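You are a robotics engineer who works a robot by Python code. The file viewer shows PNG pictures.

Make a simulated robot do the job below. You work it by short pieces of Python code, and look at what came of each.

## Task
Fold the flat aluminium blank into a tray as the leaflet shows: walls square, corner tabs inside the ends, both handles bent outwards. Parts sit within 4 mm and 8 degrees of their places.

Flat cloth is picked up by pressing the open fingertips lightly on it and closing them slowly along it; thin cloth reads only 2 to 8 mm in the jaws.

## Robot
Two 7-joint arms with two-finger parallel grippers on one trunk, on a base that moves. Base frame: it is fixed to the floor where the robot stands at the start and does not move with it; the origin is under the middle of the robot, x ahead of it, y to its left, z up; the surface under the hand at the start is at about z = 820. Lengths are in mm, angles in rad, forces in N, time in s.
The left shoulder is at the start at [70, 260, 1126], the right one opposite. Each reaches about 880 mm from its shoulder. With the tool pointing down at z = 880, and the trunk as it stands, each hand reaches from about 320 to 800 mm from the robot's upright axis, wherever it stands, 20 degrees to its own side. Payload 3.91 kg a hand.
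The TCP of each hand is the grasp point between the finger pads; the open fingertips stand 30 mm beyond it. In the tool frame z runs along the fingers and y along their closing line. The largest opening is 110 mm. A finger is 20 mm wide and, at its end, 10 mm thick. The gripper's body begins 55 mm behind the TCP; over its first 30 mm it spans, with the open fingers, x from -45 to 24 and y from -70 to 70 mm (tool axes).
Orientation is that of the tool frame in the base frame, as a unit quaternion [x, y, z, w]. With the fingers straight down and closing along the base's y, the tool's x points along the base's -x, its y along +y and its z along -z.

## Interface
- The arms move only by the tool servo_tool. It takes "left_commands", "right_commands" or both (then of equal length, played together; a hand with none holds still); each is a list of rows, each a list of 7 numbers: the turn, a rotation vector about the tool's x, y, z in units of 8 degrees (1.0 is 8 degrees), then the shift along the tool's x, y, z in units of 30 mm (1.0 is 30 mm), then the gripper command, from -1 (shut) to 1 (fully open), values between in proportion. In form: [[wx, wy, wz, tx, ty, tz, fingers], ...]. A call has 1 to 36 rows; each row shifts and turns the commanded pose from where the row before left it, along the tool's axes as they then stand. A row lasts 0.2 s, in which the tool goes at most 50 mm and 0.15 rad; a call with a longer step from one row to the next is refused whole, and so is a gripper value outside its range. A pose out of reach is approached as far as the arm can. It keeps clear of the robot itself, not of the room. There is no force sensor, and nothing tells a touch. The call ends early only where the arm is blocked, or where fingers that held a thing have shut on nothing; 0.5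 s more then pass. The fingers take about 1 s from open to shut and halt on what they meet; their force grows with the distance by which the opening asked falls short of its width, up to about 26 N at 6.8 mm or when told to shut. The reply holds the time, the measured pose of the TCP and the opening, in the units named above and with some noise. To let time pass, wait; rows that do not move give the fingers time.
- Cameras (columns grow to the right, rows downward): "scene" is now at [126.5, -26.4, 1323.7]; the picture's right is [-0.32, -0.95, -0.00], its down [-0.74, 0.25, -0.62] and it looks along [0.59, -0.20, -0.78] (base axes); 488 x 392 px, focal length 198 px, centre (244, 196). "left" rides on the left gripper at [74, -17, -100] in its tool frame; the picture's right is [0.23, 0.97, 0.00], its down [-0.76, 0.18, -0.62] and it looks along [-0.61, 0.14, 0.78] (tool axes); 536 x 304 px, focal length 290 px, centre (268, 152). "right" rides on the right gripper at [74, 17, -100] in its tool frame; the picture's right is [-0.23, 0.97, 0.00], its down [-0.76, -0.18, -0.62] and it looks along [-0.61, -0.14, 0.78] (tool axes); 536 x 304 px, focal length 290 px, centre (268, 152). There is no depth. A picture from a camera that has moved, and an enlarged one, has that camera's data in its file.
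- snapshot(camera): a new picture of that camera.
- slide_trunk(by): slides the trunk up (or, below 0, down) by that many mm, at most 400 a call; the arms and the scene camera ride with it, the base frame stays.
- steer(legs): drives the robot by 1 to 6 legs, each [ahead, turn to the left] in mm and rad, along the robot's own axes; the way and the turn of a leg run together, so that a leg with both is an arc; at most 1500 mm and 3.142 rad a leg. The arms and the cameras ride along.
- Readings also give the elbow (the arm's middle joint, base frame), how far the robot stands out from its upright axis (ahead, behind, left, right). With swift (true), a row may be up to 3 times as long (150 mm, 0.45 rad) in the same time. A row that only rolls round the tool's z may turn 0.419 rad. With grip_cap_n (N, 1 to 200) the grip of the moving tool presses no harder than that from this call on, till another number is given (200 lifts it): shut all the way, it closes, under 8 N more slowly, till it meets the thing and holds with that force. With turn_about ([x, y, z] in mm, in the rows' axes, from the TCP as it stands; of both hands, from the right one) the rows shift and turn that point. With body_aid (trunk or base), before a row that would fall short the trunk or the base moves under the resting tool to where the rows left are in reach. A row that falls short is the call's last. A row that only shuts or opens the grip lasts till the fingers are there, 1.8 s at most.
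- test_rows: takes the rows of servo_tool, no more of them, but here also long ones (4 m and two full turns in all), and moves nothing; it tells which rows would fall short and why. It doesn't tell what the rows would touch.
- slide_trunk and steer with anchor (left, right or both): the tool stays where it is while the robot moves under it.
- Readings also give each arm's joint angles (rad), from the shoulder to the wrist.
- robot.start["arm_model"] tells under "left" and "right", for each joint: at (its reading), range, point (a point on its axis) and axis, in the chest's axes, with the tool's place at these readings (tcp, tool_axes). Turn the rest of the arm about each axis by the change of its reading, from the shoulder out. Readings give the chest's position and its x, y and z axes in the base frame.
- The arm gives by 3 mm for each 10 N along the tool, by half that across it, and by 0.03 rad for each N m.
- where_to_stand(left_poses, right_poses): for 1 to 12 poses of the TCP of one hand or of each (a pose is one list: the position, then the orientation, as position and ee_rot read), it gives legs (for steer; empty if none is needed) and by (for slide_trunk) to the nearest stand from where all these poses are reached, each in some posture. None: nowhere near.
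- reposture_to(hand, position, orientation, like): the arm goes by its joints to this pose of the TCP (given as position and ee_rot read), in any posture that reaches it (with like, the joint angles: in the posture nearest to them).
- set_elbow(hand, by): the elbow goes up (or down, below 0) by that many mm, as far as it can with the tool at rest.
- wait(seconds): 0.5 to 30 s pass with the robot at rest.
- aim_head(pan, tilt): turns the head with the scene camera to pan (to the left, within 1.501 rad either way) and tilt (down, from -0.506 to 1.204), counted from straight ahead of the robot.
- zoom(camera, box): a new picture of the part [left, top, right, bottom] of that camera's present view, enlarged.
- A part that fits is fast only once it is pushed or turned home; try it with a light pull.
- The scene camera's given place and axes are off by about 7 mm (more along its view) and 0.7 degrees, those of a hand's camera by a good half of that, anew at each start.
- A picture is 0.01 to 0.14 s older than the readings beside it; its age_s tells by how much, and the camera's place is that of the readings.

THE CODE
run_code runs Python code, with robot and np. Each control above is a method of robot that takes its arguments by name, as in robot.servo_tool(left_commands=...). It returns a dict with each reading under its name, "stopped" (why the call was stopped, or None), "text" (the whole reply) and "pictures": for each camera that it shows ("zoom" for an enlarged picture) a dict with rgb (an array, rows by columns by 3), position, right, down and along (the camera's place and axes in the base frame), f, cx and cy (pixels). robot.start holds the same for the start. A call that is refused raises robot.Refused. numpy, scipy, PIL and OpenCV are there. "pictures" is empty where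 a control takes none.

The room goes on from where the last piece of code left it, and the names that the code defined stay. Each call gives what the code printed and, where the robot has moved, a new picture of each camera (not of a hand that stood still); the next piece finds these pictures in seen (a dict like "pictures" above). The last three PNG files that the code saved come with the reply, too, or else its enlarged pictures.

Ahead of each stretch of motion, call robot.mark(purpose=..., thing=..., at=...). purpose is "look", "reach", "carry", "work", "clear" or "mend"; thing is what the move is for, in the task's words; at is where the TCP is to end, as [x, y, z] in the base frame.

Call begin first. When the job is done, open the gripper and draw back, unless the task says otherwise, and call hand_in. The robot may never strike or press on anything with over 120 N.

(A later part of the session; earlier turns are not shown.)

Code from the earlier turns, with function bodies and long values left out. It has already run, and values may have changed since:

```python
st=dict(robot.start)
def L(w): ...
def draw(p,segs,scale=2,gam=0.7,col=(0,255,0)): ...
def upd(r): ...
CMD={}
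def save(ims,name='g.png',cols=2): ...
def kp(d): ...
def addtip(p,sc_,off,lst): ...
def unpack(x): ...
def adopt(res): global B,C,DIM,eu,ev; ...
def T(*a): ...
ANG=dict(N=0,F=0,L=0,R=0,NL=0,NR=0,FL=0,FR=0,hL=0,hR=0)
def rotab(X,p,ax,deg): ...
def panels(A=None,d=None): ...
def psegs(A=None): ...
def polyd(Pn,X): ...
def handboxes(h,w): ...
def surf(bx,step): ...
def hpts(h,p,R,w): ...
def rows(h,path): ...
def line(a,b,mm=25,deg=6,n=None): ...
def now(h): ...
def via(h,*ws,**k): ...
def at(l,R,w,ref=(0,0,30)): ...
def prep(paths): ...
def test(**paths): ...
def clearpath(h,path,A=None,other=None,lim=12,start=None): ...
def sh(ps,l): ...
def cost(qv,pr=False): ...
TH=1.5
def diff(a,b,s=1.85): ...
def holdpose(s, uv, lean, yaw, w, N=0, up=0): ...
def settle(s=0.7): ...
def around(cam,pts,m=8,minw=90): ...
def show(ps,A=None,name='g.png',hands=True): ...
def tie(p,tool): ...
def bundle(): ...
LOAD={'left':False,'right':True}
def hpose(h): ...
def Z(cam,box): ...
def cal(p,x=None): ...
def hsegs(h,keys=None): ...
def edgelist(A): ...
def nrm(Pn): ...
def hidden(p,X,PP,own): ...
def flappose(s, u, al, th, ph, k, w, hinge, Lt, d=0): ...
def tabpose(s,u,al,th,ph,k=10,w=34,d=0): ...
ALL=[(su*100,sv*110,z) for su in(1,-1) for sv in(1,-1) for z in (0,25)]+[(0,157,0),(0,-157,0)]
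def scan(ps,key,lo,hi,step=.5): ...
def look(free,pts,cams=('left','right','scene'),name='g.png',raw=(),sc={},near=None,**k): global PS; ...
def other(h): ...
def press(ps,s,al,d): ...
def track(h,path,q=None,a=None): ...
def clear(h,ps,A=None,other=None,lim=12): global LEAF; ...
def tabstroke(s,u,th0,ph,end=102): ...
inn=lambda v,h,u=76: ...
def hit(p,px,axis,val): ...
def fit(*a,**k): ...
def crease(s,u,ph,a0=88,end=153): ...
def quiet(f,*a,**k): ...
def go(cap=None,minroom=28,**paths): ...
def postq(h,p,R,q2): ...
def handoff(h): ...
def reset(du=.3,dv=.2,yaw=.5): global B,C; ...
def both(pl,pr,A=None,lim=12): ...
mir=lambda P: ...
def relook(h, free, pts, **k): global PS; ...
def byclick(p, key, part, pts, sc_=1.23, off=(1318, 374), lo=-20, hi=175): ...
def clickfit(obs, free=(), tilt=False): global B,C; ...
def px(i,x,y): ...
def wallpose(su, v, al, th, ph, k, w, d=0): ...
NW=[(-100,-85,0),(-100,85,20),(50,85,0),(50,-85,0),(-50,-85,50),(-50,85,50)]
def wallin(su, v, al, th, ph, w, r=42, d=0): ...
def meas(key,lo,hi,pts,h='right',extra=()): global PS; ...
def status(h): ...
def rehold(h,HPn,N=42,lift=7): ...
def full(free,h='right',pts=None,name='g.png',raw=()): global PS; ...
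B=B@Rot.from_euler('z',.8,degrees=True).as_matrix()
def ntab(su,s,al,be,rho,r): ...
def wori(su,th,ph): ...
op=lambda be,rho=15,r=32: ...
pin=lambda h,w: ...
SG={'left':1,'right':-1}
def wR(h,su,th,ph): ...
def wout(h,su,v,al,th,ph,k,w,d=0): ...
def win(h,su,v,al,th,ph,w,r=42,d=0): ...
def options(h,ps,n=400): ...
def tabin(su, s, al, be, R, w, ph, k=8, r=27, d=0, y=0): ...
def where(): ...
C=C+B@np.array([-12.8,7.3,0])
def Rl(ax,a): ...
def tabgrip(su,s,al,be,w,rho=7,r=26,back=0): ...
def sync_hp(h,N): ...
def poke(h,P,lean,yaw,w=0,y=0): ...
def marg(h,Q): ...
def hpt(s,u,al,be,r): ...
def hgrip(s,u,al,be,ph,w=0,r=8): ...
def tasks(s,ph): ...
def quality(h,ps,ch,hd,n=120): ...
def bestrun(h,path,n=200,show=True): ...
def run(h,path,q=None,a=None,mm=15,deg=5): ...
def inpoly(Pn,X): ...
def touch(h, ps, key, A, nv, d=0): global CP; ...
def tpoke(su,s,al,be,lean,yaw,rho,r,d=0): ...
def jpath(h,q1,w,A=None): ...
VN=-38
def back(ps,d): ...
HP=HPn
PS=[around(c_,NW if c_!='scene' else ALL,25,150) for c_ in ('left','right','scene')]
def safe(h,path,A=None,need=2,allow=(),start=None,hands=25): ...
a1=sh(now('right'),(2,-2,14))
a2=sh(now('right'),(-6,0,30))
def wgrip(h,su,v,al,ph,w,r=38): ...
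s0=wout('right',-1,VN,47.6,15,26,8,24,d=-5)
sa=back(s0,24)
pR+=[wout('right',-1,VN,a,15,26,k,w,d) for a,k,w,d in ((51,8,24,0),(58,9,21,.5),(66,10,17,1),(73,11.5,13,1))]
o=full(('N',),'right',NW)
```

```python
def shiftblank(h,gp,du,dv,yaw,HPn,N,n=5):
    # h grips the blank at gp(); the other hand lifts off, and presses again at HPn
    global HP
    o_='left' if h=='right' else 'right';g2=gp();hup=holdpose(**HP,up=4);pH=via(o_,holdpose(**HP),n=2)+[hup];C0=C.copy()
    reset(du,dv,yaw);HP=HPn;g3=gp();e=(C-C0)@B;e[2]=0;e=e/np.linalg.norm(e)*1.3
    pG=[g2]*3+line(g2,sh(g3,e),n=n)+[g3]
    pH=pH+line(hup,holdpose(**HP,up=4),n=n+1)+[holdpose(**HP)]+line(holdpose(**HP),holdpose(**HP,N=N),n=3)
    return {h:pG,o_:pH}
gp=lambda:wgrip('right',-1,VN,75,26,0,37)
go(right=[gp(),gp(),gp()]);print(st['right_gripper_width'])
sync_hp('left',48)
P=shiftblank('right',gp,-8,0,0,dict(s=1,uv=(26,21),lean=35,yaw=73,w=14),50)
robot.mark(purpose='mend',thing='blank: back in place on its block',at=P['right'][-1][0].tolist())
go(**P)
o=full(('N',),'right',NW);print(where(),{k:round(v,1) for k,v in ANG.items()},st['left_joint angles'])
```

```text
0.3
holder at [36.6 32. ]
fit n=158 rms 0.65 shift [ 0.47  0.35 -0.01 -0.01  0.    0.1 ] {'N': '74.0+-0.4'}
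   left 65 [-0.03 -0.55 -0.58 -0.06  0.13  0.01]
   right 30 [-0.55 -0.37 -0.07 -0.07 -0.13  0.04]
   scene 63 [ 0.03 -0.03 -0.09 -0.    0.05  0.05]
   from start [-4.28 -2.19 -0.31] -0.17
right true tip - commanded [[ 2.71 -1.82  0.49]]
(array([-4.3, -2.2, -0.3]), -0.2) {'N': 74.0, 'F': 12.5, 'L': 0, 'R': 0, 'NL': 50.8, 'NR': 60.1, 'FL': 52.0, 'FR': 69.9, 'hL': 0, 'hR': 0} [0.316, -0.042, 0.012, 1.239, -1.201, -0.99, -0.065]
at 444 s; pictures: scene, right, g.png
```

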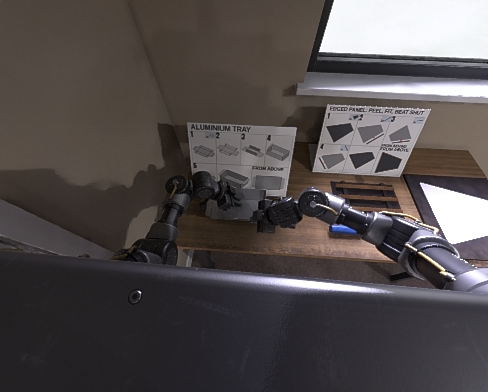

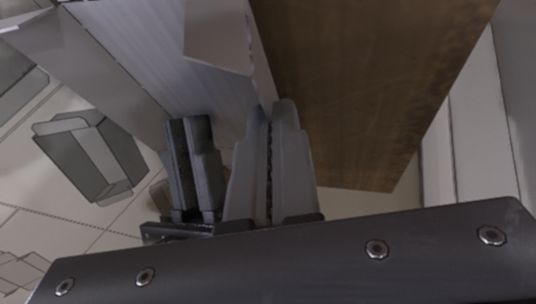

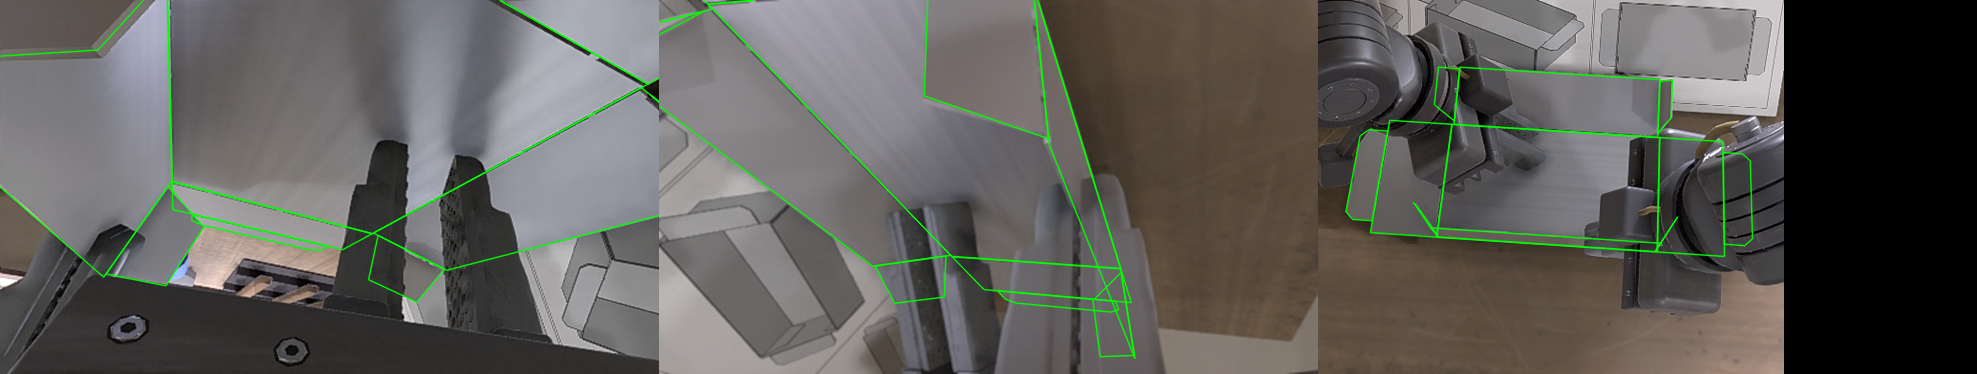

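```python
CMD['right']=(CMD['right'][0]+B@(.9*o),CMD['right'][1]);sync_hp('left',50)
print(clear('left',holdpose(**HP),{'N':162,'NL':20,'NR':20}))
pR=[wout('right',-1,VN,a,15,26,k,w,d) for a,k,w,d in ((74,12,14,0),(75,11,14,0),(77,7,14,.5),(84,4,14,1),(92,3.5,14,1.5),(100,3.5,14,2),(107,3.5,14,2),(112,3.5,14,3),(116,3.5,14,4))]
robot.mark(purpose='work',thing='near long wall',at=wout('right',-1,VN,157,15,26,6,14,5)[0].tolist())
go(right=pR);LOAD['right']=True
def state(keys,pts,h='right',cams=('left','right','scene'),raw=()):
    # scan each angle in turn, then fit them together with the blank's place
    global PS
    PS=[around(c_,pts if c_!='scene' else ALL,6,82 if c_=='scene' else 150) for c_ in cams]
    for k,(lo,hi) in keys.items(): ANG[k]=(lo+hi)/2
    for k,(lo,hi) in keys.items(): ANG[k]=scan(PS,k,lo,hi,1)
    quiet(fit,PS,tuple(keys),rng_mm=(3,2,1.5));quiet(fit,PS,tuple(keys),rng_mm=(1.5,1,.8));o=quiet(handoff,h)
    print(where(),{k:round(ANG[k],1) for k in keys},'hand off',o,'t',st.get('time'))
    f_=lambda p:1.23 if p['cam']!='scene' else .955
    save([draw(cal(p),psegs(),f_(p)) for p in PS]+[draw(p,[],f_(p)) for p in PS if p['cam'] in raw],'g.png',3);return o
o=state({'N':(105,125),'NL':(35,60),'NR':(45,70),'R':(-15,3),'L':(-15,3)},NW,raw=('left','right','scene'))
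```

```text
holder at [22.2 23.3]
{'tip+1:base': -0.5, 'tip+1:F': 9.9, 'tip-1:base': -0.5, 'tip-1:N': 4.5, 'fin-1:N': 7.2}
scan N [(115.0, 0.541), (124.0, 0.261), (108.0, 0.231)]
scan NL [(55.0, 0.448), (42.0, 0.193)]
scan NR [(59.0, 0.542)]
scan R [(-1.0, 0.177), (-4.0, 0.119), (-8.0, 0.066)]
scan L [(0.0, 0.565), (-6.0, 0.304), (-8.0, 0.272)]
(array([-4.6, -2.4, -0.3]), -0.1) {'N': 114.7, 'NL': 51.4, 'NR': 62.1, 'R': -16.1, 'L': -0.1} hand off [-4.81  0.69  2.35] t None
at 446 s; pictures: scene, right, g.png
```

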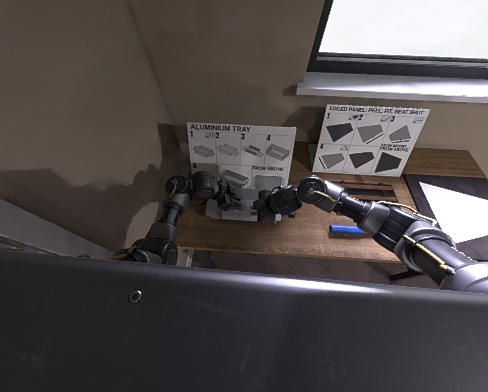

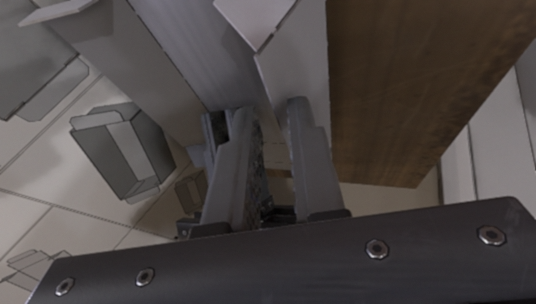

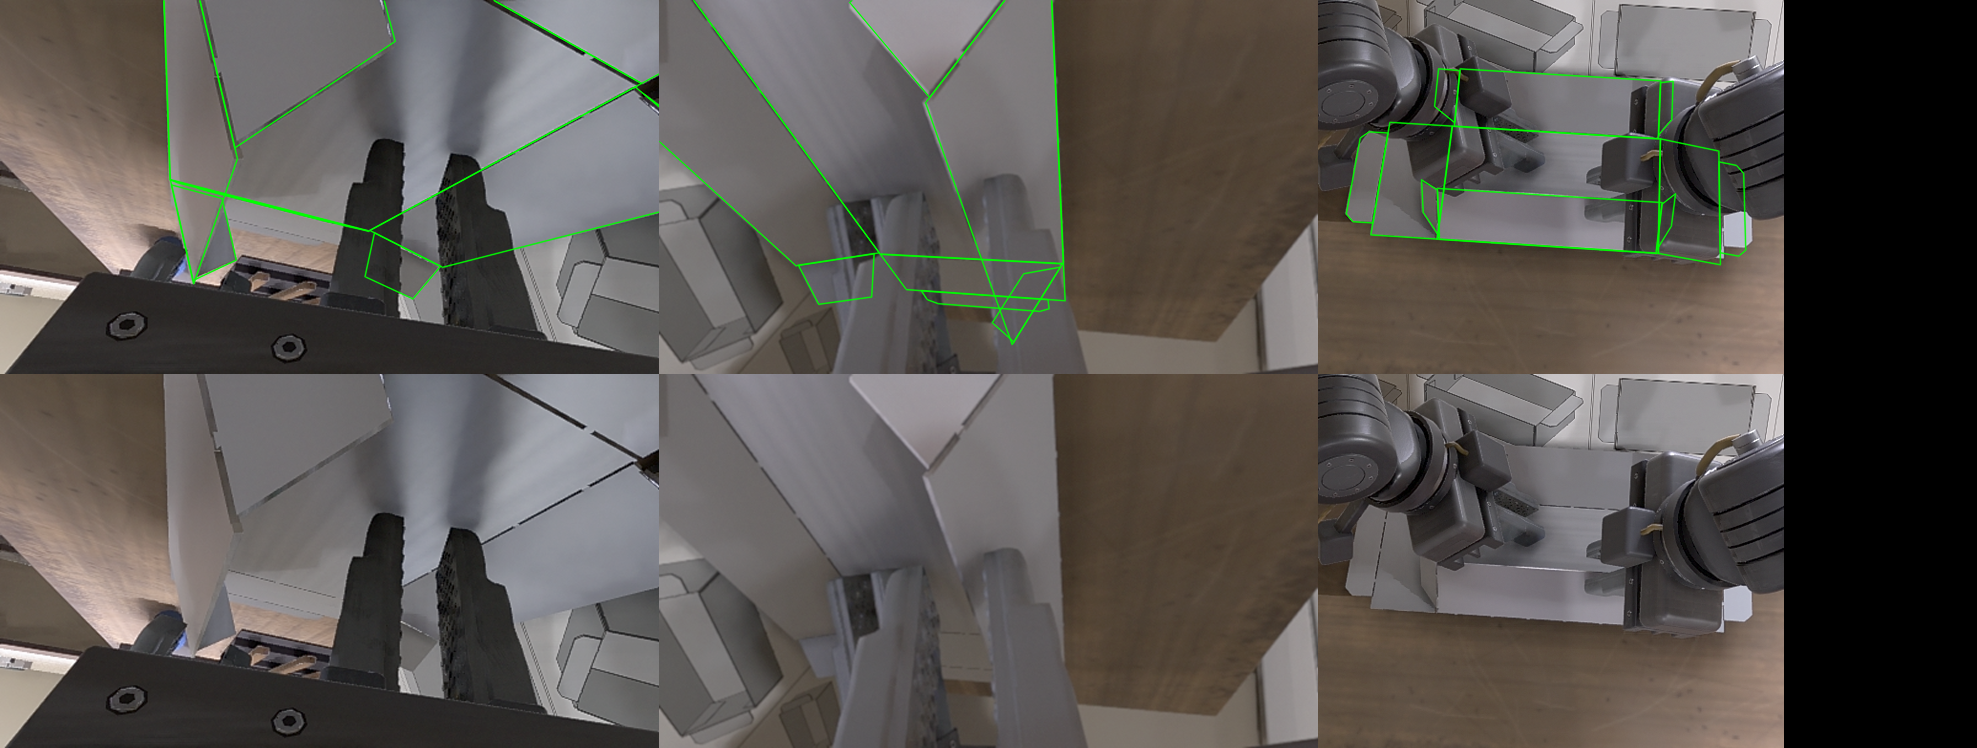

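```python
ANG['R']=-1
pR=[wout('right',-1,VN,a,15,26,k,14,d) for a,k,d in ((119,4,4.5),(122,4.5,5))]
go(right=pR)
RE=np.vstack([panels()[k] for k in ('R','hR','NR')])
o=state({'N':(110,128),'NL':(35,60),'NR':(45,70),'L':(-15,3)},NW)
p=around('left',RE,10,100);ANG['R']=scan([p],'R',-14,3,.5)
ims=[draw(cal(q),psegs(),1.23 if q['cam']!='scene' else .955) for q in PS]+[draw(cal(p),psegs(),1.23),draw(p,[],1.23),draw(PS[1],[],1.23)];save(ims,'g.png',3)
```

```text
scan N [(118.0, 0.448), (120.0, 0.439), (116.0, 0.432)]
scan NL [(54.0, 0.366), (40.0, 0.204)]
scan NR [(59.0, 0.516), (49.0, 0.189), (46.0, 0.166)]
scan L [(-1.0, 0.542), (-7.0, 0.252), (-9.0, 0.232)]
(array([-3.9, -3.1, -0.3]), 0.2) {'N': 116.2, 'NL': 50.7, 'NR': 58.1, 'L': -0.6} hand off [-6.25  0.57  4.97] t None
scan R [(-8.0, 0.253), (-9.5, 0.111), (-10.5, 0.11)]
at 447 s; pictures: scene, g.png
```

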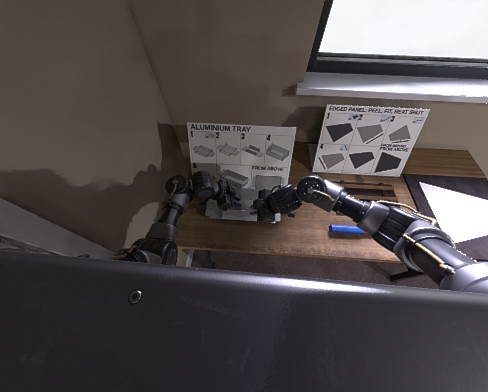

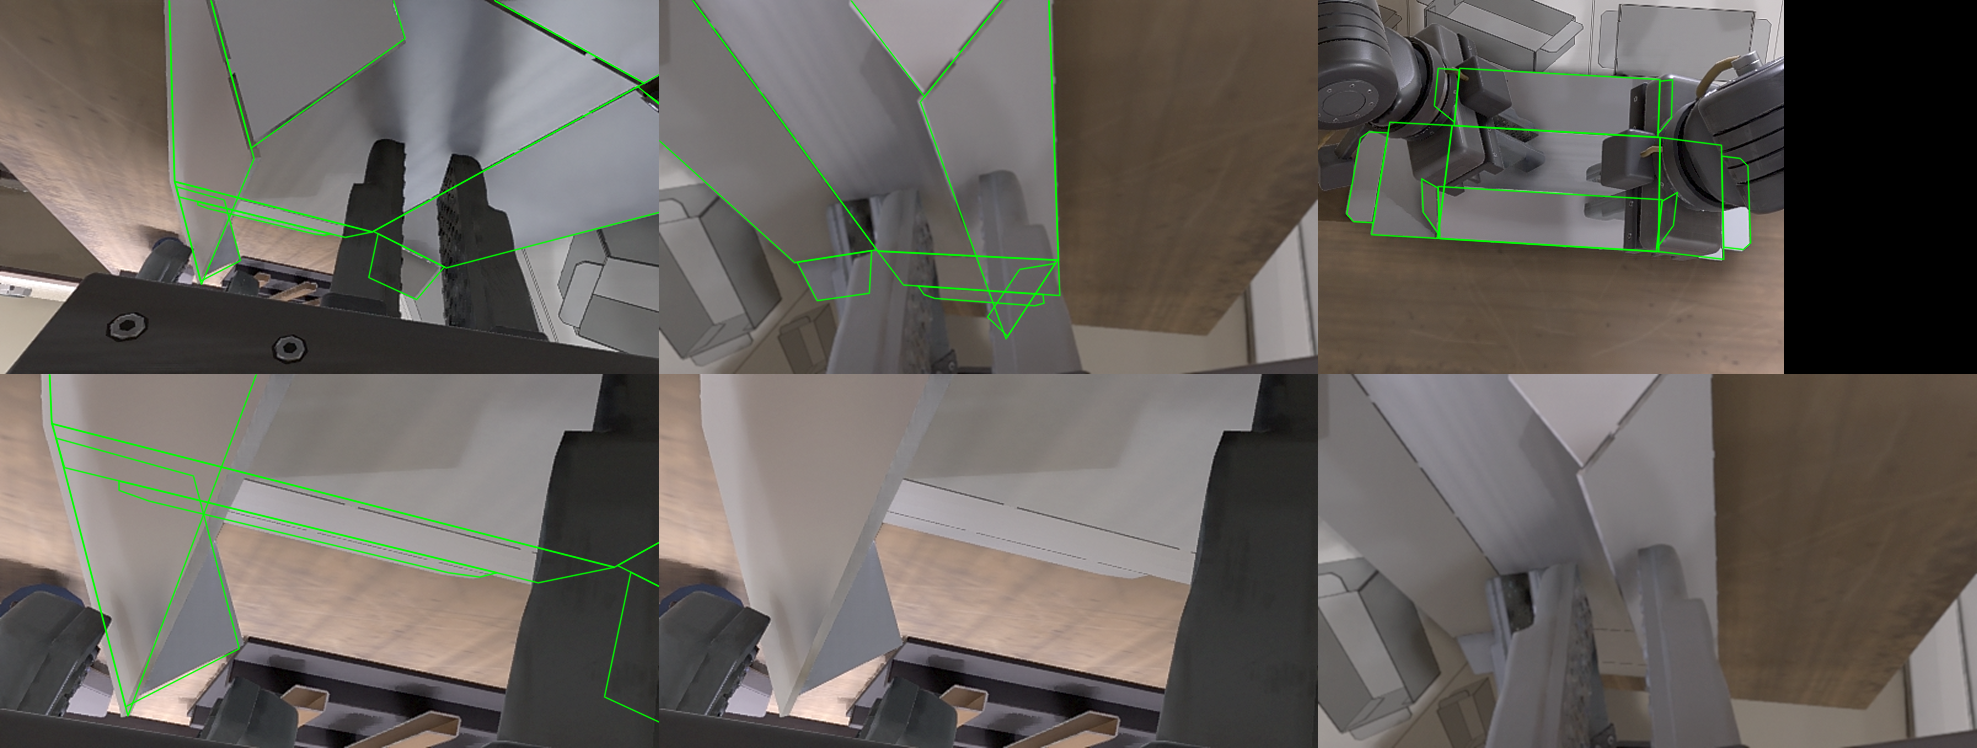

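```python
pR=[wout('right',-1,VN,a,15,26,k,14,d) for a,k,d in ((122,5,5),(124,5.5,5),(126,6,5.5),(128,6.5,5.5))]
go(left=via('left',holdpose(**HP,N=60),n=2),right=pR)
def both_ends():
    ps=[around('left',RE,10,100),around('right',LE,10,100)]
    ANG['R']=scan([ps[0],PS[2]],'R',-30,3,.5);ANG['L']=scan([ps[1],PS[2]],'L',-30,3,.5)
    save([draw(cal(q),psegs(),1.23 if q['cam']!='scene' else .955) for q in PS+ps]+[draw(PS[1],[],1.23)],'g.png',3)
LE=np.vstack([panels()[k] for k in ('L','hL','NL')])
o=state({'N':(114,134),'NL':(30,58),'NR':(40,66)},NW);both_ends()
```

```text
scan N [(126.0, 0.461), (116.0, 0.269)]
scan NL [(50.0, 0.408), (36.0, 0.203)]
scan NR [(65.0, 0.053)]
(array([-4.8, -3.5, -0.3]), 0.2) {'N': 125.9, 'NL': 43.6, 'NR': 49.9} hand off [-7.22  2.06  3.86] t None
scan R [(-8.0, 0.554), (-16.0, 0.265), (-9.5, 0.14)]
scan L [(-7.0, 0.507), (-4.0, 0.368), (-5.5, 0.349)]
at 448 s; pictures: scene, right, g.png
```

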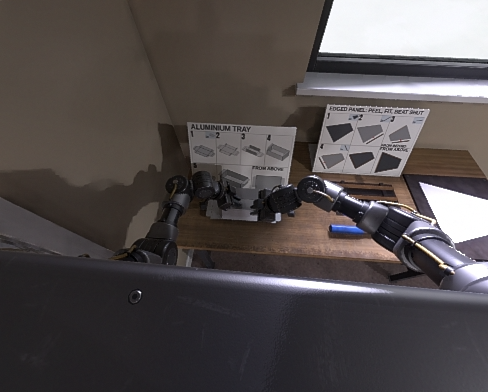

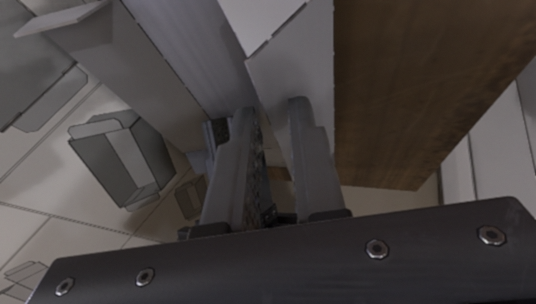

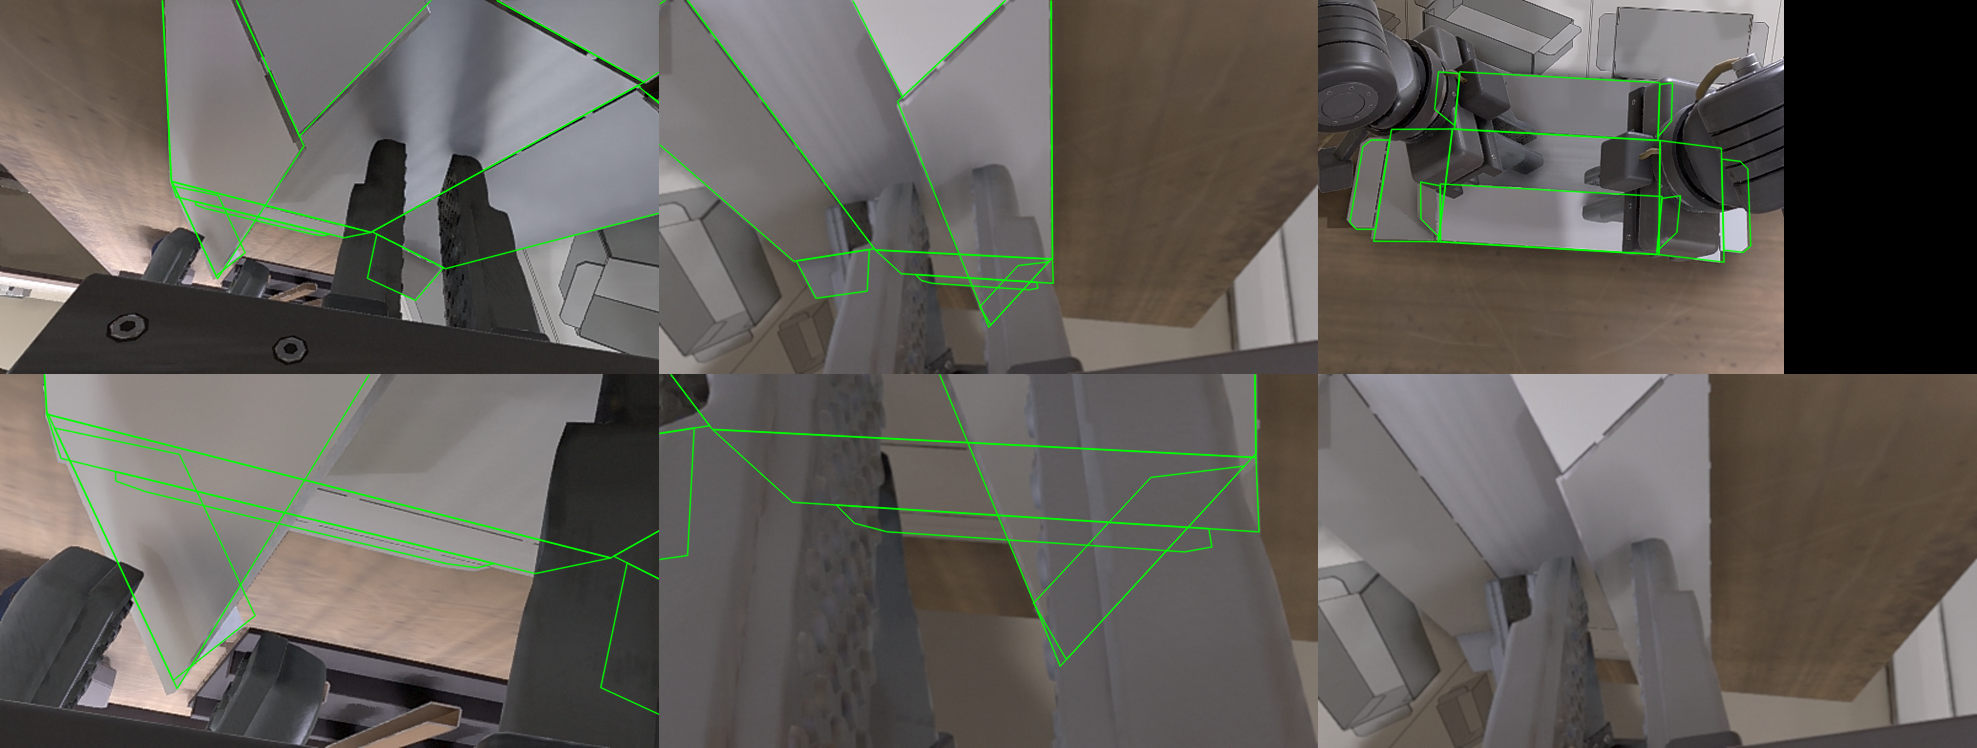

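```python
pR=[wout('right',-1,VN,a,15,26,k,14,d) for a,k,d in ((132,6.5,5.5),(136,6.5,5.5),(140,6.5,5.5),(144,6.5,5.5),(148,6,5.5),(151,6,5.5))]
print(clear('right',wout('right',-1,VN,160,15,26,6,14,0),{'N':160,'NL':20,'NR':20},other('right')))
safe('right',pR,{'N':179,'NL':0,'NR':0},need=0)
go(right=pR)
o=state({'N':(138,158),'NL':(12,40),'NR':(12,44)},NW);both_ends()
```

```text
{'tip+1:base': 10.6, 'tip+1:N': -0.2, 'tip-1:N': 3.1, 'tip-1:other': 38}
right {'tip-1:other': 38}
scan N [(148.0, 0.338), (157.0, 0.273)]
scan NL [(14.0, 0.205), (38.0, 0.114), (30.0, 0.114)]
scan NR [(18.0, 0.268)]
(array([-3.5, -2.9, -0.3]), -0.1) {'N': 148.6, 'NL': 17.3, 'NR': 15.5} hand off [-4.25  2.75  4.65] t None
scan R [(-5.5, 0.647), (-7.5, 0.576), (-14.0, 0.568)]
scan L [(-5.5, 0.398), (-7.5, 0.371), (-20.5, 0.209)]
at 449 s; pictures: scene, right, g.png
```

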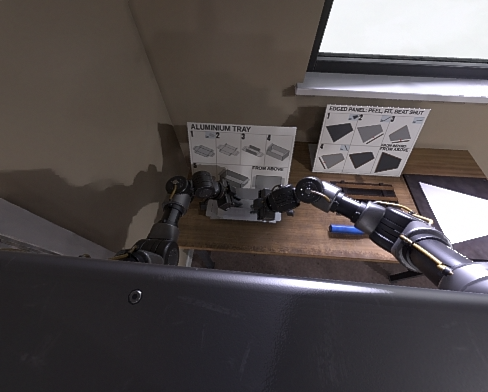

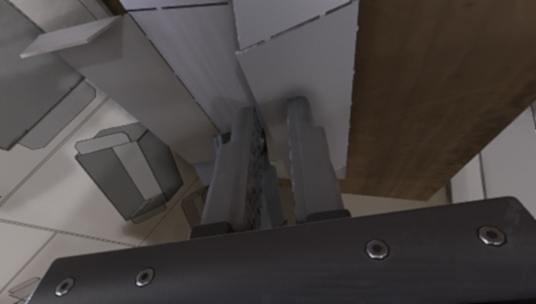

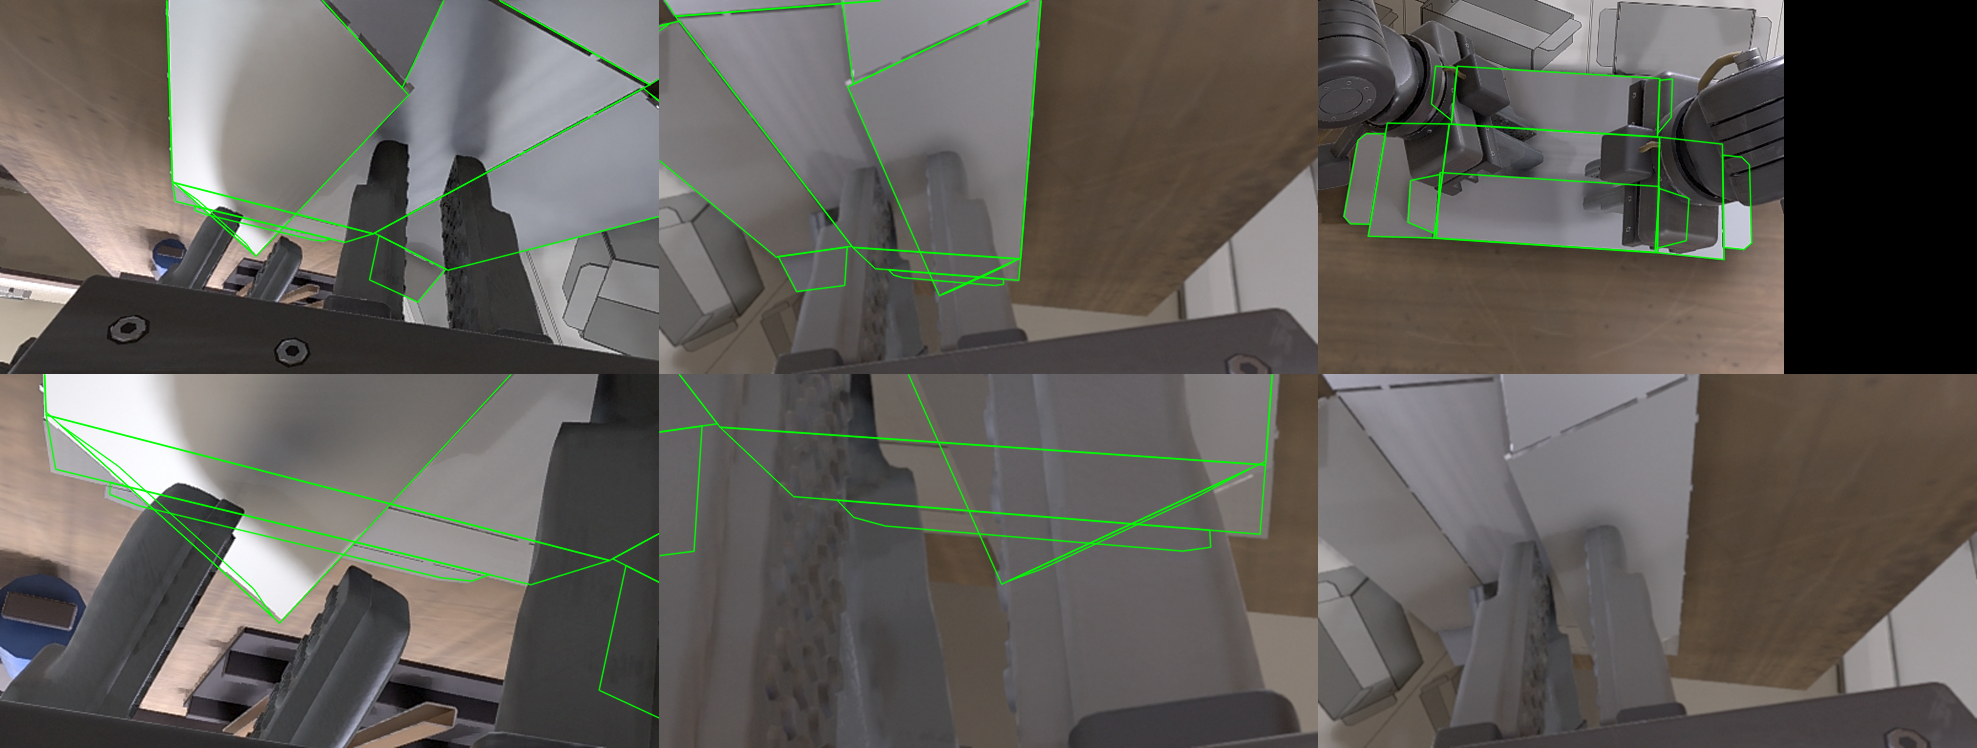

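```python
pR=[wout('right',-1,VN,a,th,26,k,14,d) for a,th,k,d in ((155,14,5.5,5.5),(158,13,5.5,5.5),(161,12,5.5,5.5))]
go(left=via('left',holdpose(**HP,N=45),n=3),right=pR);upd(robot.wait(seconds=1.5))
o=state({'N':(150,166),'NL':(4,24),'NR':(4,24)},NW);both_ends()
```

```text
scan N [(160.0, 0.47), (151.0, 0.392), (153.0, 0.39)]
scan NL [(10.0, 0.461), (23.0, 0.385)]
scan NR [(11.0, 0.381)]
(array([-3.5, -3. , -0.3]), -0.1) {'N': 162.1, 'NL': 8.4, 'NR': 8.2} hand off [-4.02  2.17  3.66] t None
scan R [(-3.5, 0.628), (-4.5, 0.621), (-11.5, 0.295)]
scan L [(-5.0, 0.368), (-7.0, 0.355), (-8.0, 0.333)]
at 452 s; pictures: scene, right, g.png
```

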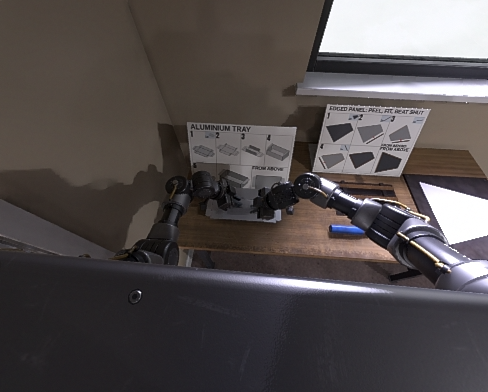

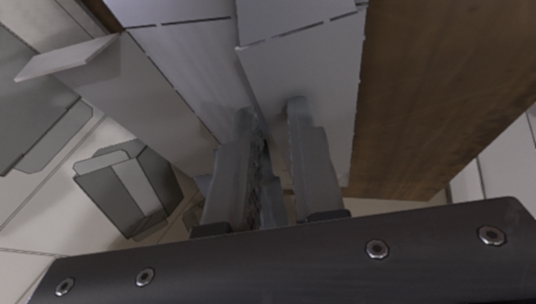

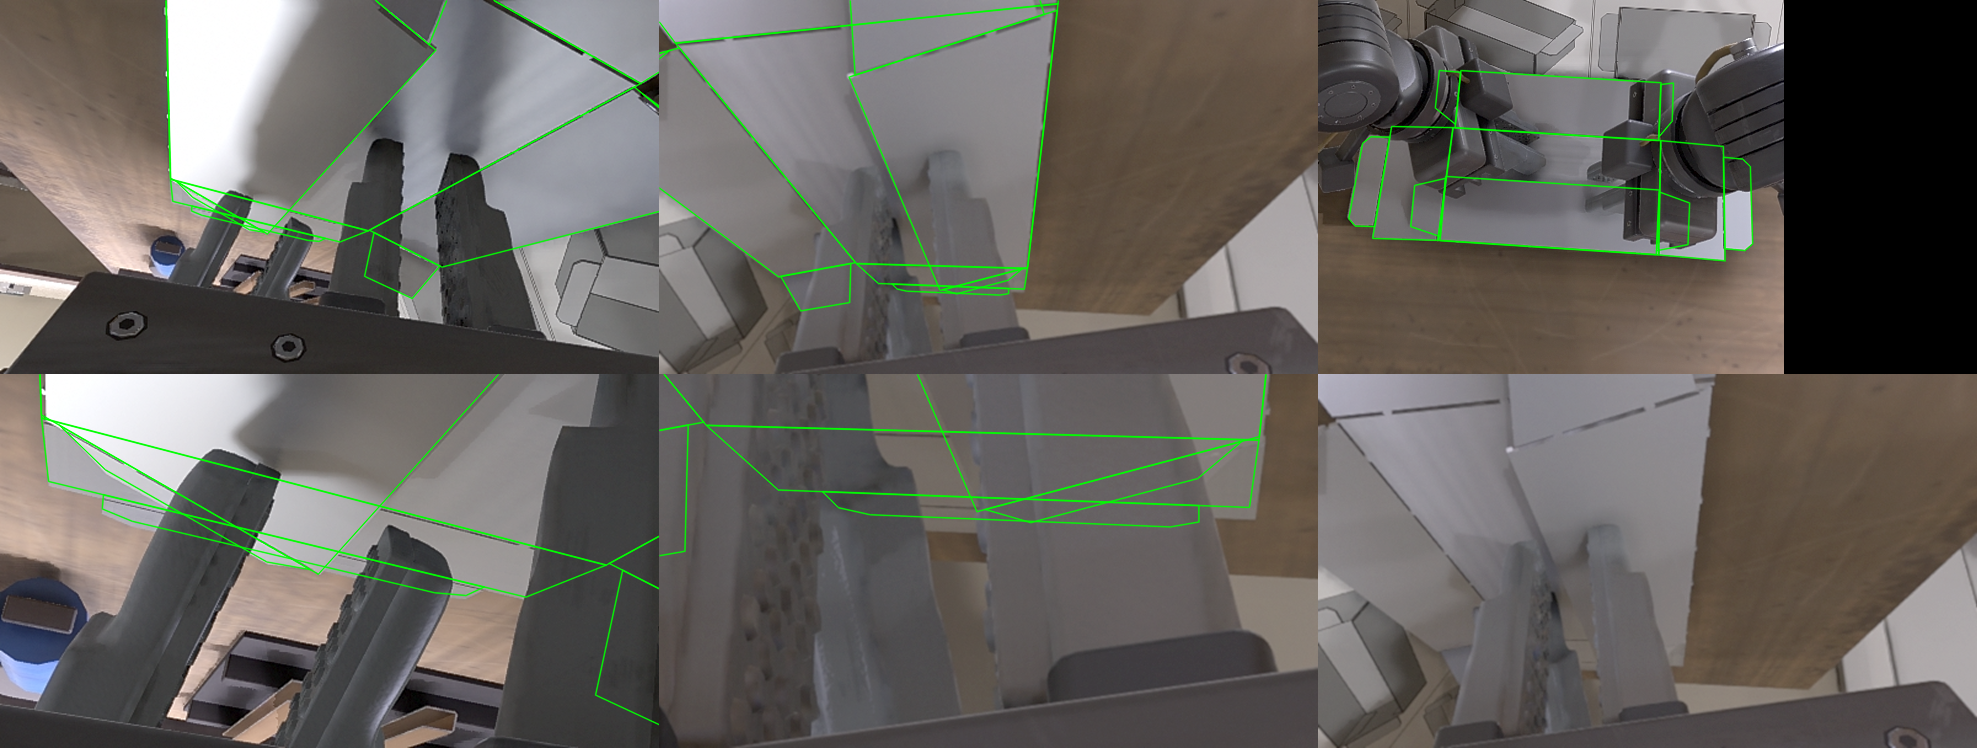

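```python
pR=[wout('right',-1,VN,a,th,26,k,w,d) for a,th,k,w,d in ((154,13,5,14,4),(146,14,5,14,3),(138,15,4.5,14,2.5),(130,15,4,18,2),(122,15,4,24,1.5),(114,15,4,30,1),(106,15,4,30,.5),(98,15,4,30,0),(90,15,4,30,-1),(84,15,4,30,-2))]
go(right=pR);LOAD['right']=False
o=state({'N':(80,115),'NL':(10,60),'NR':(10,64)},NW);both_ends()
```

```text
scan N [(92.0, 0.413), (98.0, 0.272), (82.0, 0.243)]
scan NL [(37.0, 0.551), (19.0, 0.359), (41.0, 0.359)]
scan NR [(44.0, 0.357), (37.0, 0.327), (62.0, 0.193)]
(array([-1.3, -2.4, -0.3]), -0.2) {'N': 90.6, 'NL': 36.1, 'NR': 36.7} hand off [-0.05 -0.18 -0.13] t None
scan R [(-16.0, 0.263), (-5.5, 0.189), (-2.0, 0.171)]
scan L [(-2.0, 0.545), (-8.0, 0.471), (-4.5, 0.365)]
at 455 s; pictures: scene, right, g.png
```

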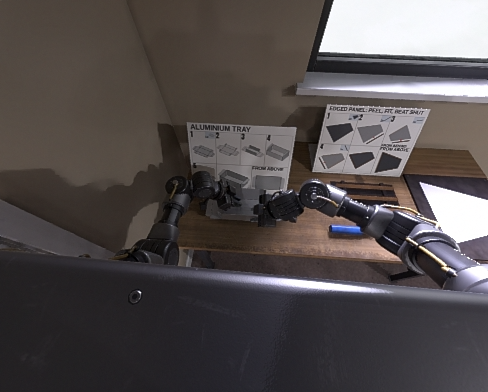

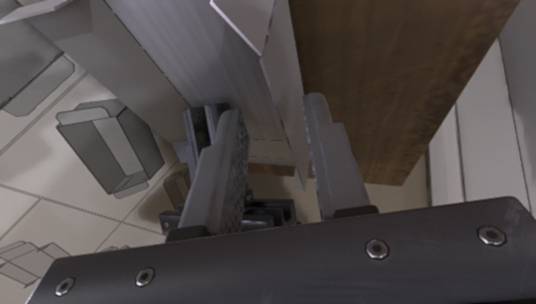

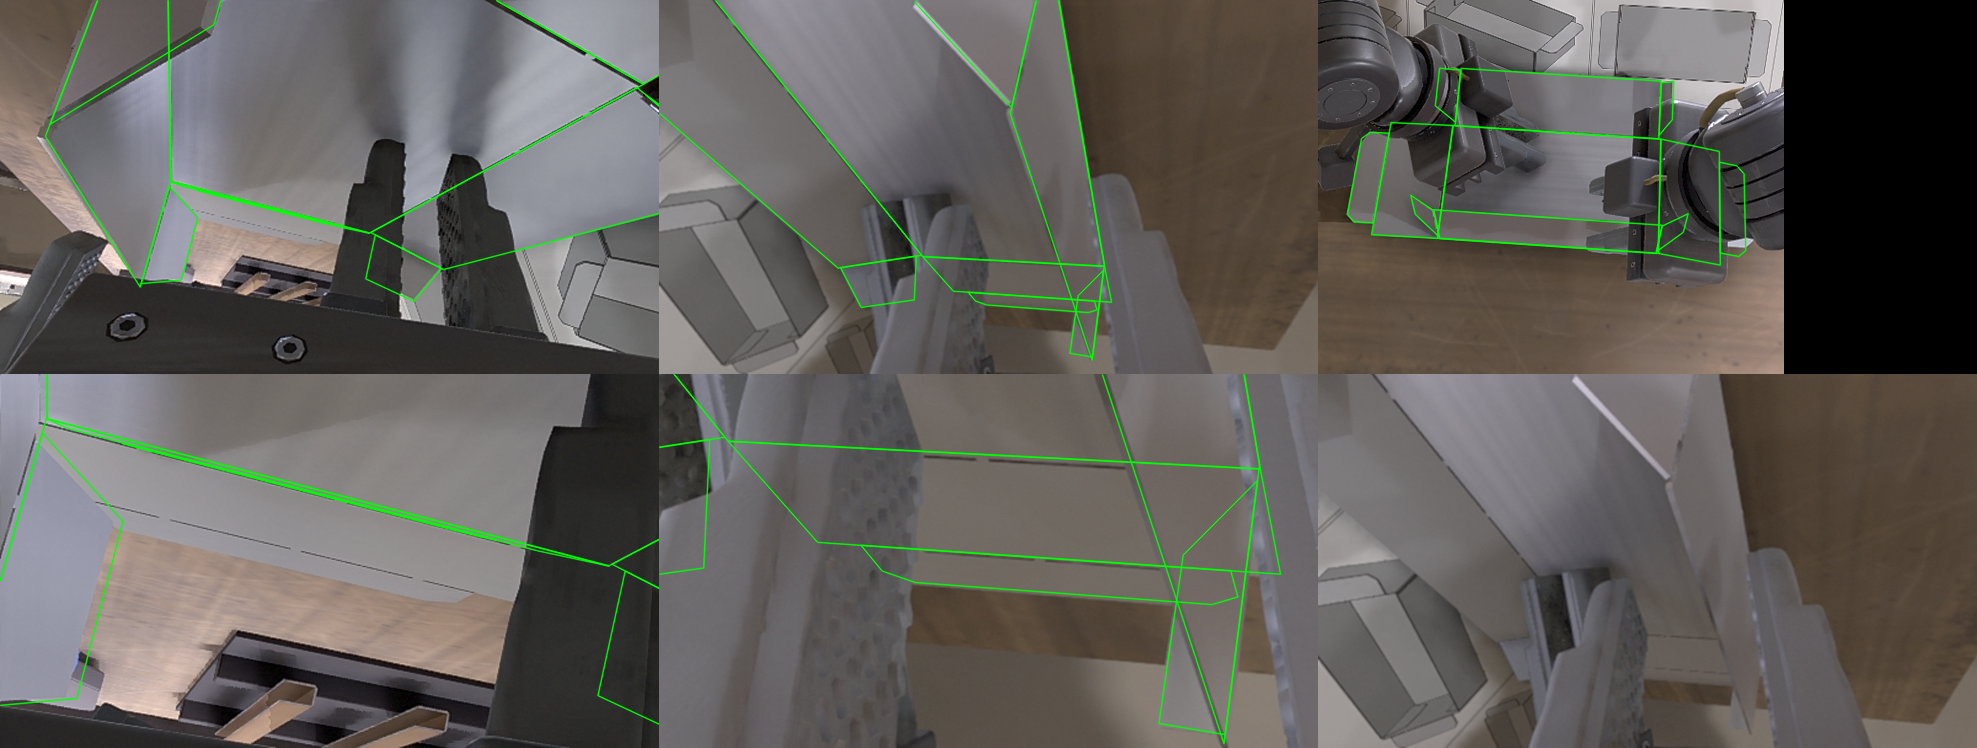

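```python
ANG.update(R=-2,L=-2)
def wi(h,su,v,al,th,ph,w,r=41.5,d=0):
    a=np.radians(al);return touch(h,win(h,su,v,al,th,ph,w,r),'NF'[su>0],{'NF'[su>0]:al},np.array([-su*np.sin(a),0,np.cos(a)]),d)
pR=[wi('right',-1,VN,a,15,26,w,d=d) for a,w,d in ((106,24,0),(94,20,0),(85,20,.5),(76,20,1),(66,20,1.5))]
robot.mark(purpose='work',thing='near long wall: lean it out so the ends can pass',at=pR[-1][0].tolist())
go(right=pR);LOAD['right']=True
o=state({'N':(55,80)},NW)
upd(robot.wait(seconds=3.5));o=state({'N':(55,80)},NW)
pR=[wi('right',-1,VN,a,15,26,26,d=d) for a,d in ((75,0),(85,0),(91,-1))]
go(right=pR);LOAD['right']=False
o=state({'N':(62,95)},NW,raw=('right',))
```

```text
scan N [(65.0, 0.34), (71.0, 0.301), (76.0, 0.291)]
(array([-3.4, -3.3, -0.3]), 0.3) {'N': 67.1} hand off [-1.66  0.5  -0.25] t None
scan N [(67.0, 0.32), (69.0, 0.313), (73.0, 0.302)]
(array([-2.3, -3.7, -0.3]), 0.4) {'N': 66.6} hand off [-1.82  0.75 -0.65] t None
scan N [(66.0, 0.354), (80.0, 0.307), (88.0, 0.262)]
(array([-2. , -4. , -0.3]), 0.1) {'N': 69.0} hand off [-0.51  0.09 -0.22] t None
at 462 s; pictures: scene, right, g.png
```

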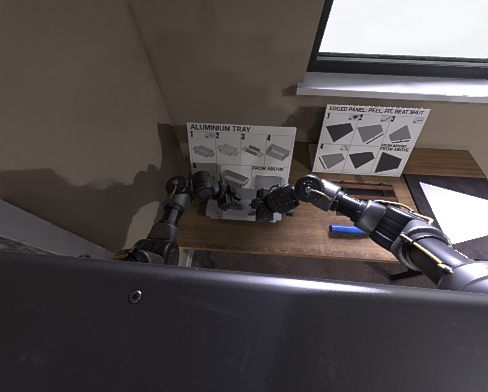

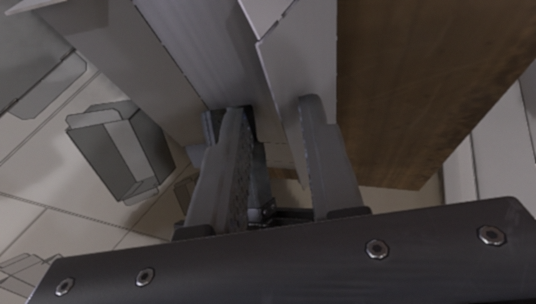

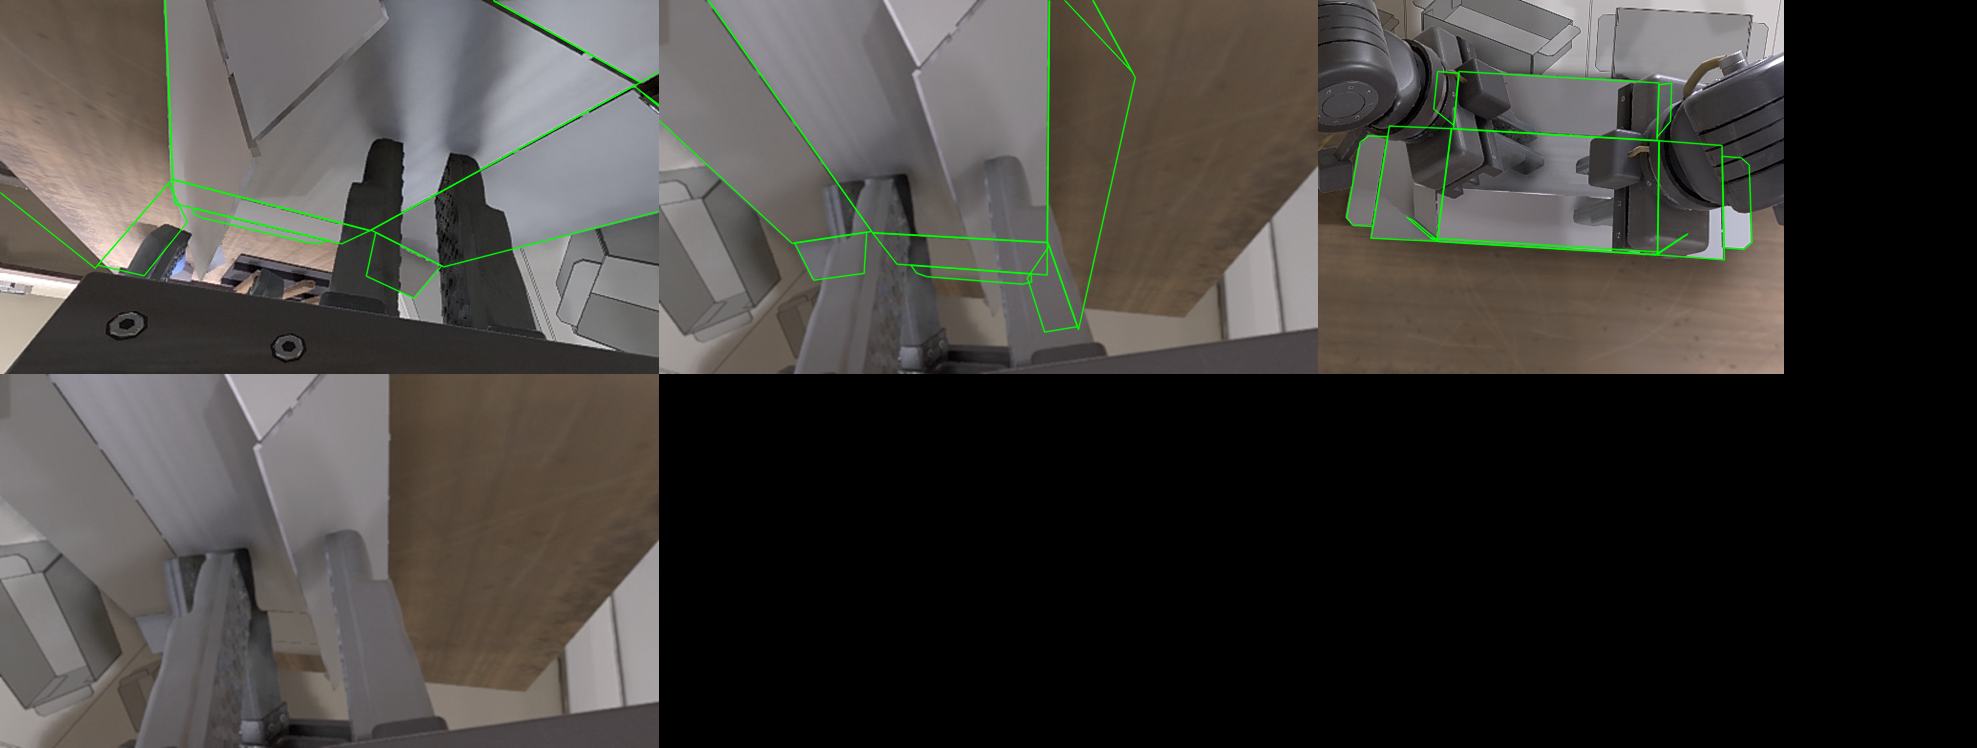

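```python
def touch(h,ps,key,A,nv,d=0,only=''):
    Pn=panels(A)[key];n=nrm(Pn);n=n*np.sign(n@nv);X=np.vstack([v for k,v in hpts(h,*ps).items() if k[:3] in('tip','fin') and k.endswith(only)]);X=X[inpoly(Pn,X)]
    z=(X-Pn[0])@n-TH/2
    if abs(z.min())>9: raise RuntimeError('touch shift %.1f'%z.min())
    return sh(ps,-n*(z.min()+d))
def wi(h,su,v,al,th,ph,w,r=41.5,d=0):
    a=np.radians(al);return touch(h,win(h,su,v,al,th,ph,w,r),'NF'[su>0],{'NF'[su>0]:al},np.array([-su*np.sin(a),0,np.cos(a)]),d,'%+d'%(-SG[h]*su))
LOAD['right']=True;o=state({'N':(105,128),'NL':(25,45),'NR':(25,45)},NW)
def pads(ps): return L(np.array([ps[0]+ps[1]@[9.5,k*ps[2]/2,30] for k in (1,-1)])).round(1).tolist()
pR=[wi('right',-1,VN,a,15,26,w,d=d) for a,w,d in ((135,24,0),(120,22,0),(106,20,0),(94,20,0),(85,20,.5),(76,20,1),(66,20,1.5))]
for ps in [now('right')]+pR: print(pads(ps))
```

```text
scan N [(116.0, 0.572), (125.0, 0.302), (107.0, 0.255)]
scan NL [(36.0, 0.497), (38.0, 0.476), (26.0, 0.245)]
scan NR [(30.0, 0.313), (36.0, 0.292)]
(array([-3.1, -3.6, -0.3]), 0.1) {'N': 118.1, 'NL': 37.8, 'NR': 35.3} hand off [-1.93  0.53 -0.32] t None
Traceback (most recent call last):
  File "code134", line 11, in <module>
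    pR=[wi('right',-1,VN,a,15,26,w,d=d) for a,w,d in ((135,24,0),(120,22,0),(106,20,0),(94,20,0),(85,20,.5),(76,20,1),(66,20,1.5))]
        ~~^^^^^^^^^^^^^^^^^^^^^^^^^^^^^
  File "code134", line 8, in wi
    a=np.radians(al);return touch(h,win(h,su,v,al,th,ph,w,r),'NF'[su>0],{'NF'[su>0]:al},np.array([-su*np.sin(a),0,np.cos(a)]),d,'%+d'%(-SG[h]*su))
                            ~~~~~^^^^^^^^^^^^^^^^^^^^^^^^^^^^^^^^^^^^^^^^^^^^^^^^^^^^^^^^^^^^^^^^^^^^^^^^^^^^^^^^^^^^^^^^^^^^^^^^^^^^^^^^^^^^^^^^^
  File "code134", line 5, in touch
    if abs(z.min())>9: raise RuntimeError('touch shift %.1f'%z.min())
                       ^^^^^^^^^^^^^^^^^^^^^^^^^^^^^^^^^^^^^^^^^^^^^^
RuntimeError: touch shift -14.0
at 462 s; pictures: g.png
```

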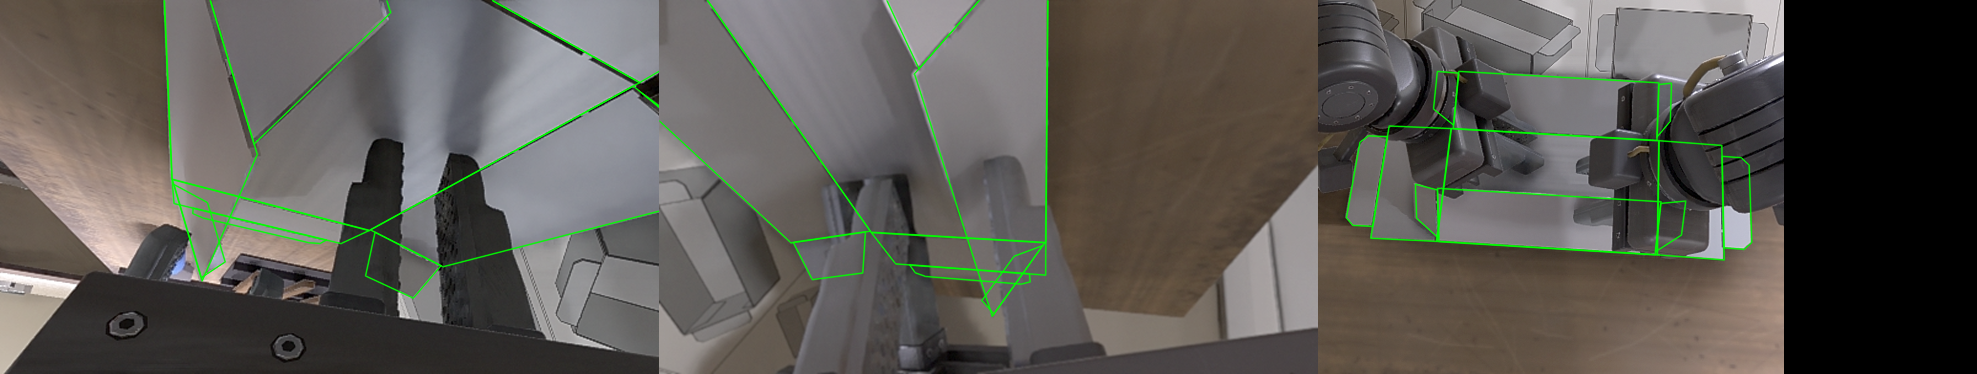

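```python
pR=[wout('right',-1,VN,a,15,26,4,w,0) for a,w in ((110,26),(100,25),(90,23),(80,22))]+[wi('right',-1,VN,a,15,26,w,d=d) for a,w,d in ((94,20,0),(85,20,.5),(76,20,1),(66,20,1.5))]
for ps in [now('right')]+pR: print(pads(ps))
```

```text
[[-31.6, -38.3, 33.3], [-6.5, -38.2, 40.0]]
[[-36.3, -46.5, 38.4], [-11.2, -46.5, 45.2]]
[[-43.3, -46.5, 40.2], [-19.1, -46.5, 46.7]]
[[-50.5, -46.5, 40.7], [-28.3, -46.5, 46.6]]
[[-57.7, -46.5, 39.9], [-36.4, -46.5, 45.6]]
[[-62.6, -38.0, 35.2], [-43.3, -38.0, 40.4]]
[[-71.0, -38.0, 35.6], [-51.7, -38.0, 40.7]]
[[-79.2, -38.0, 34.3], [-59.9, -38.0, 39.5]]
[[-86.6, -38.0, 31.7], [-67.3, -38.0, 36.9]]
at 462 s; pictures: none, as the robot has not moved
```

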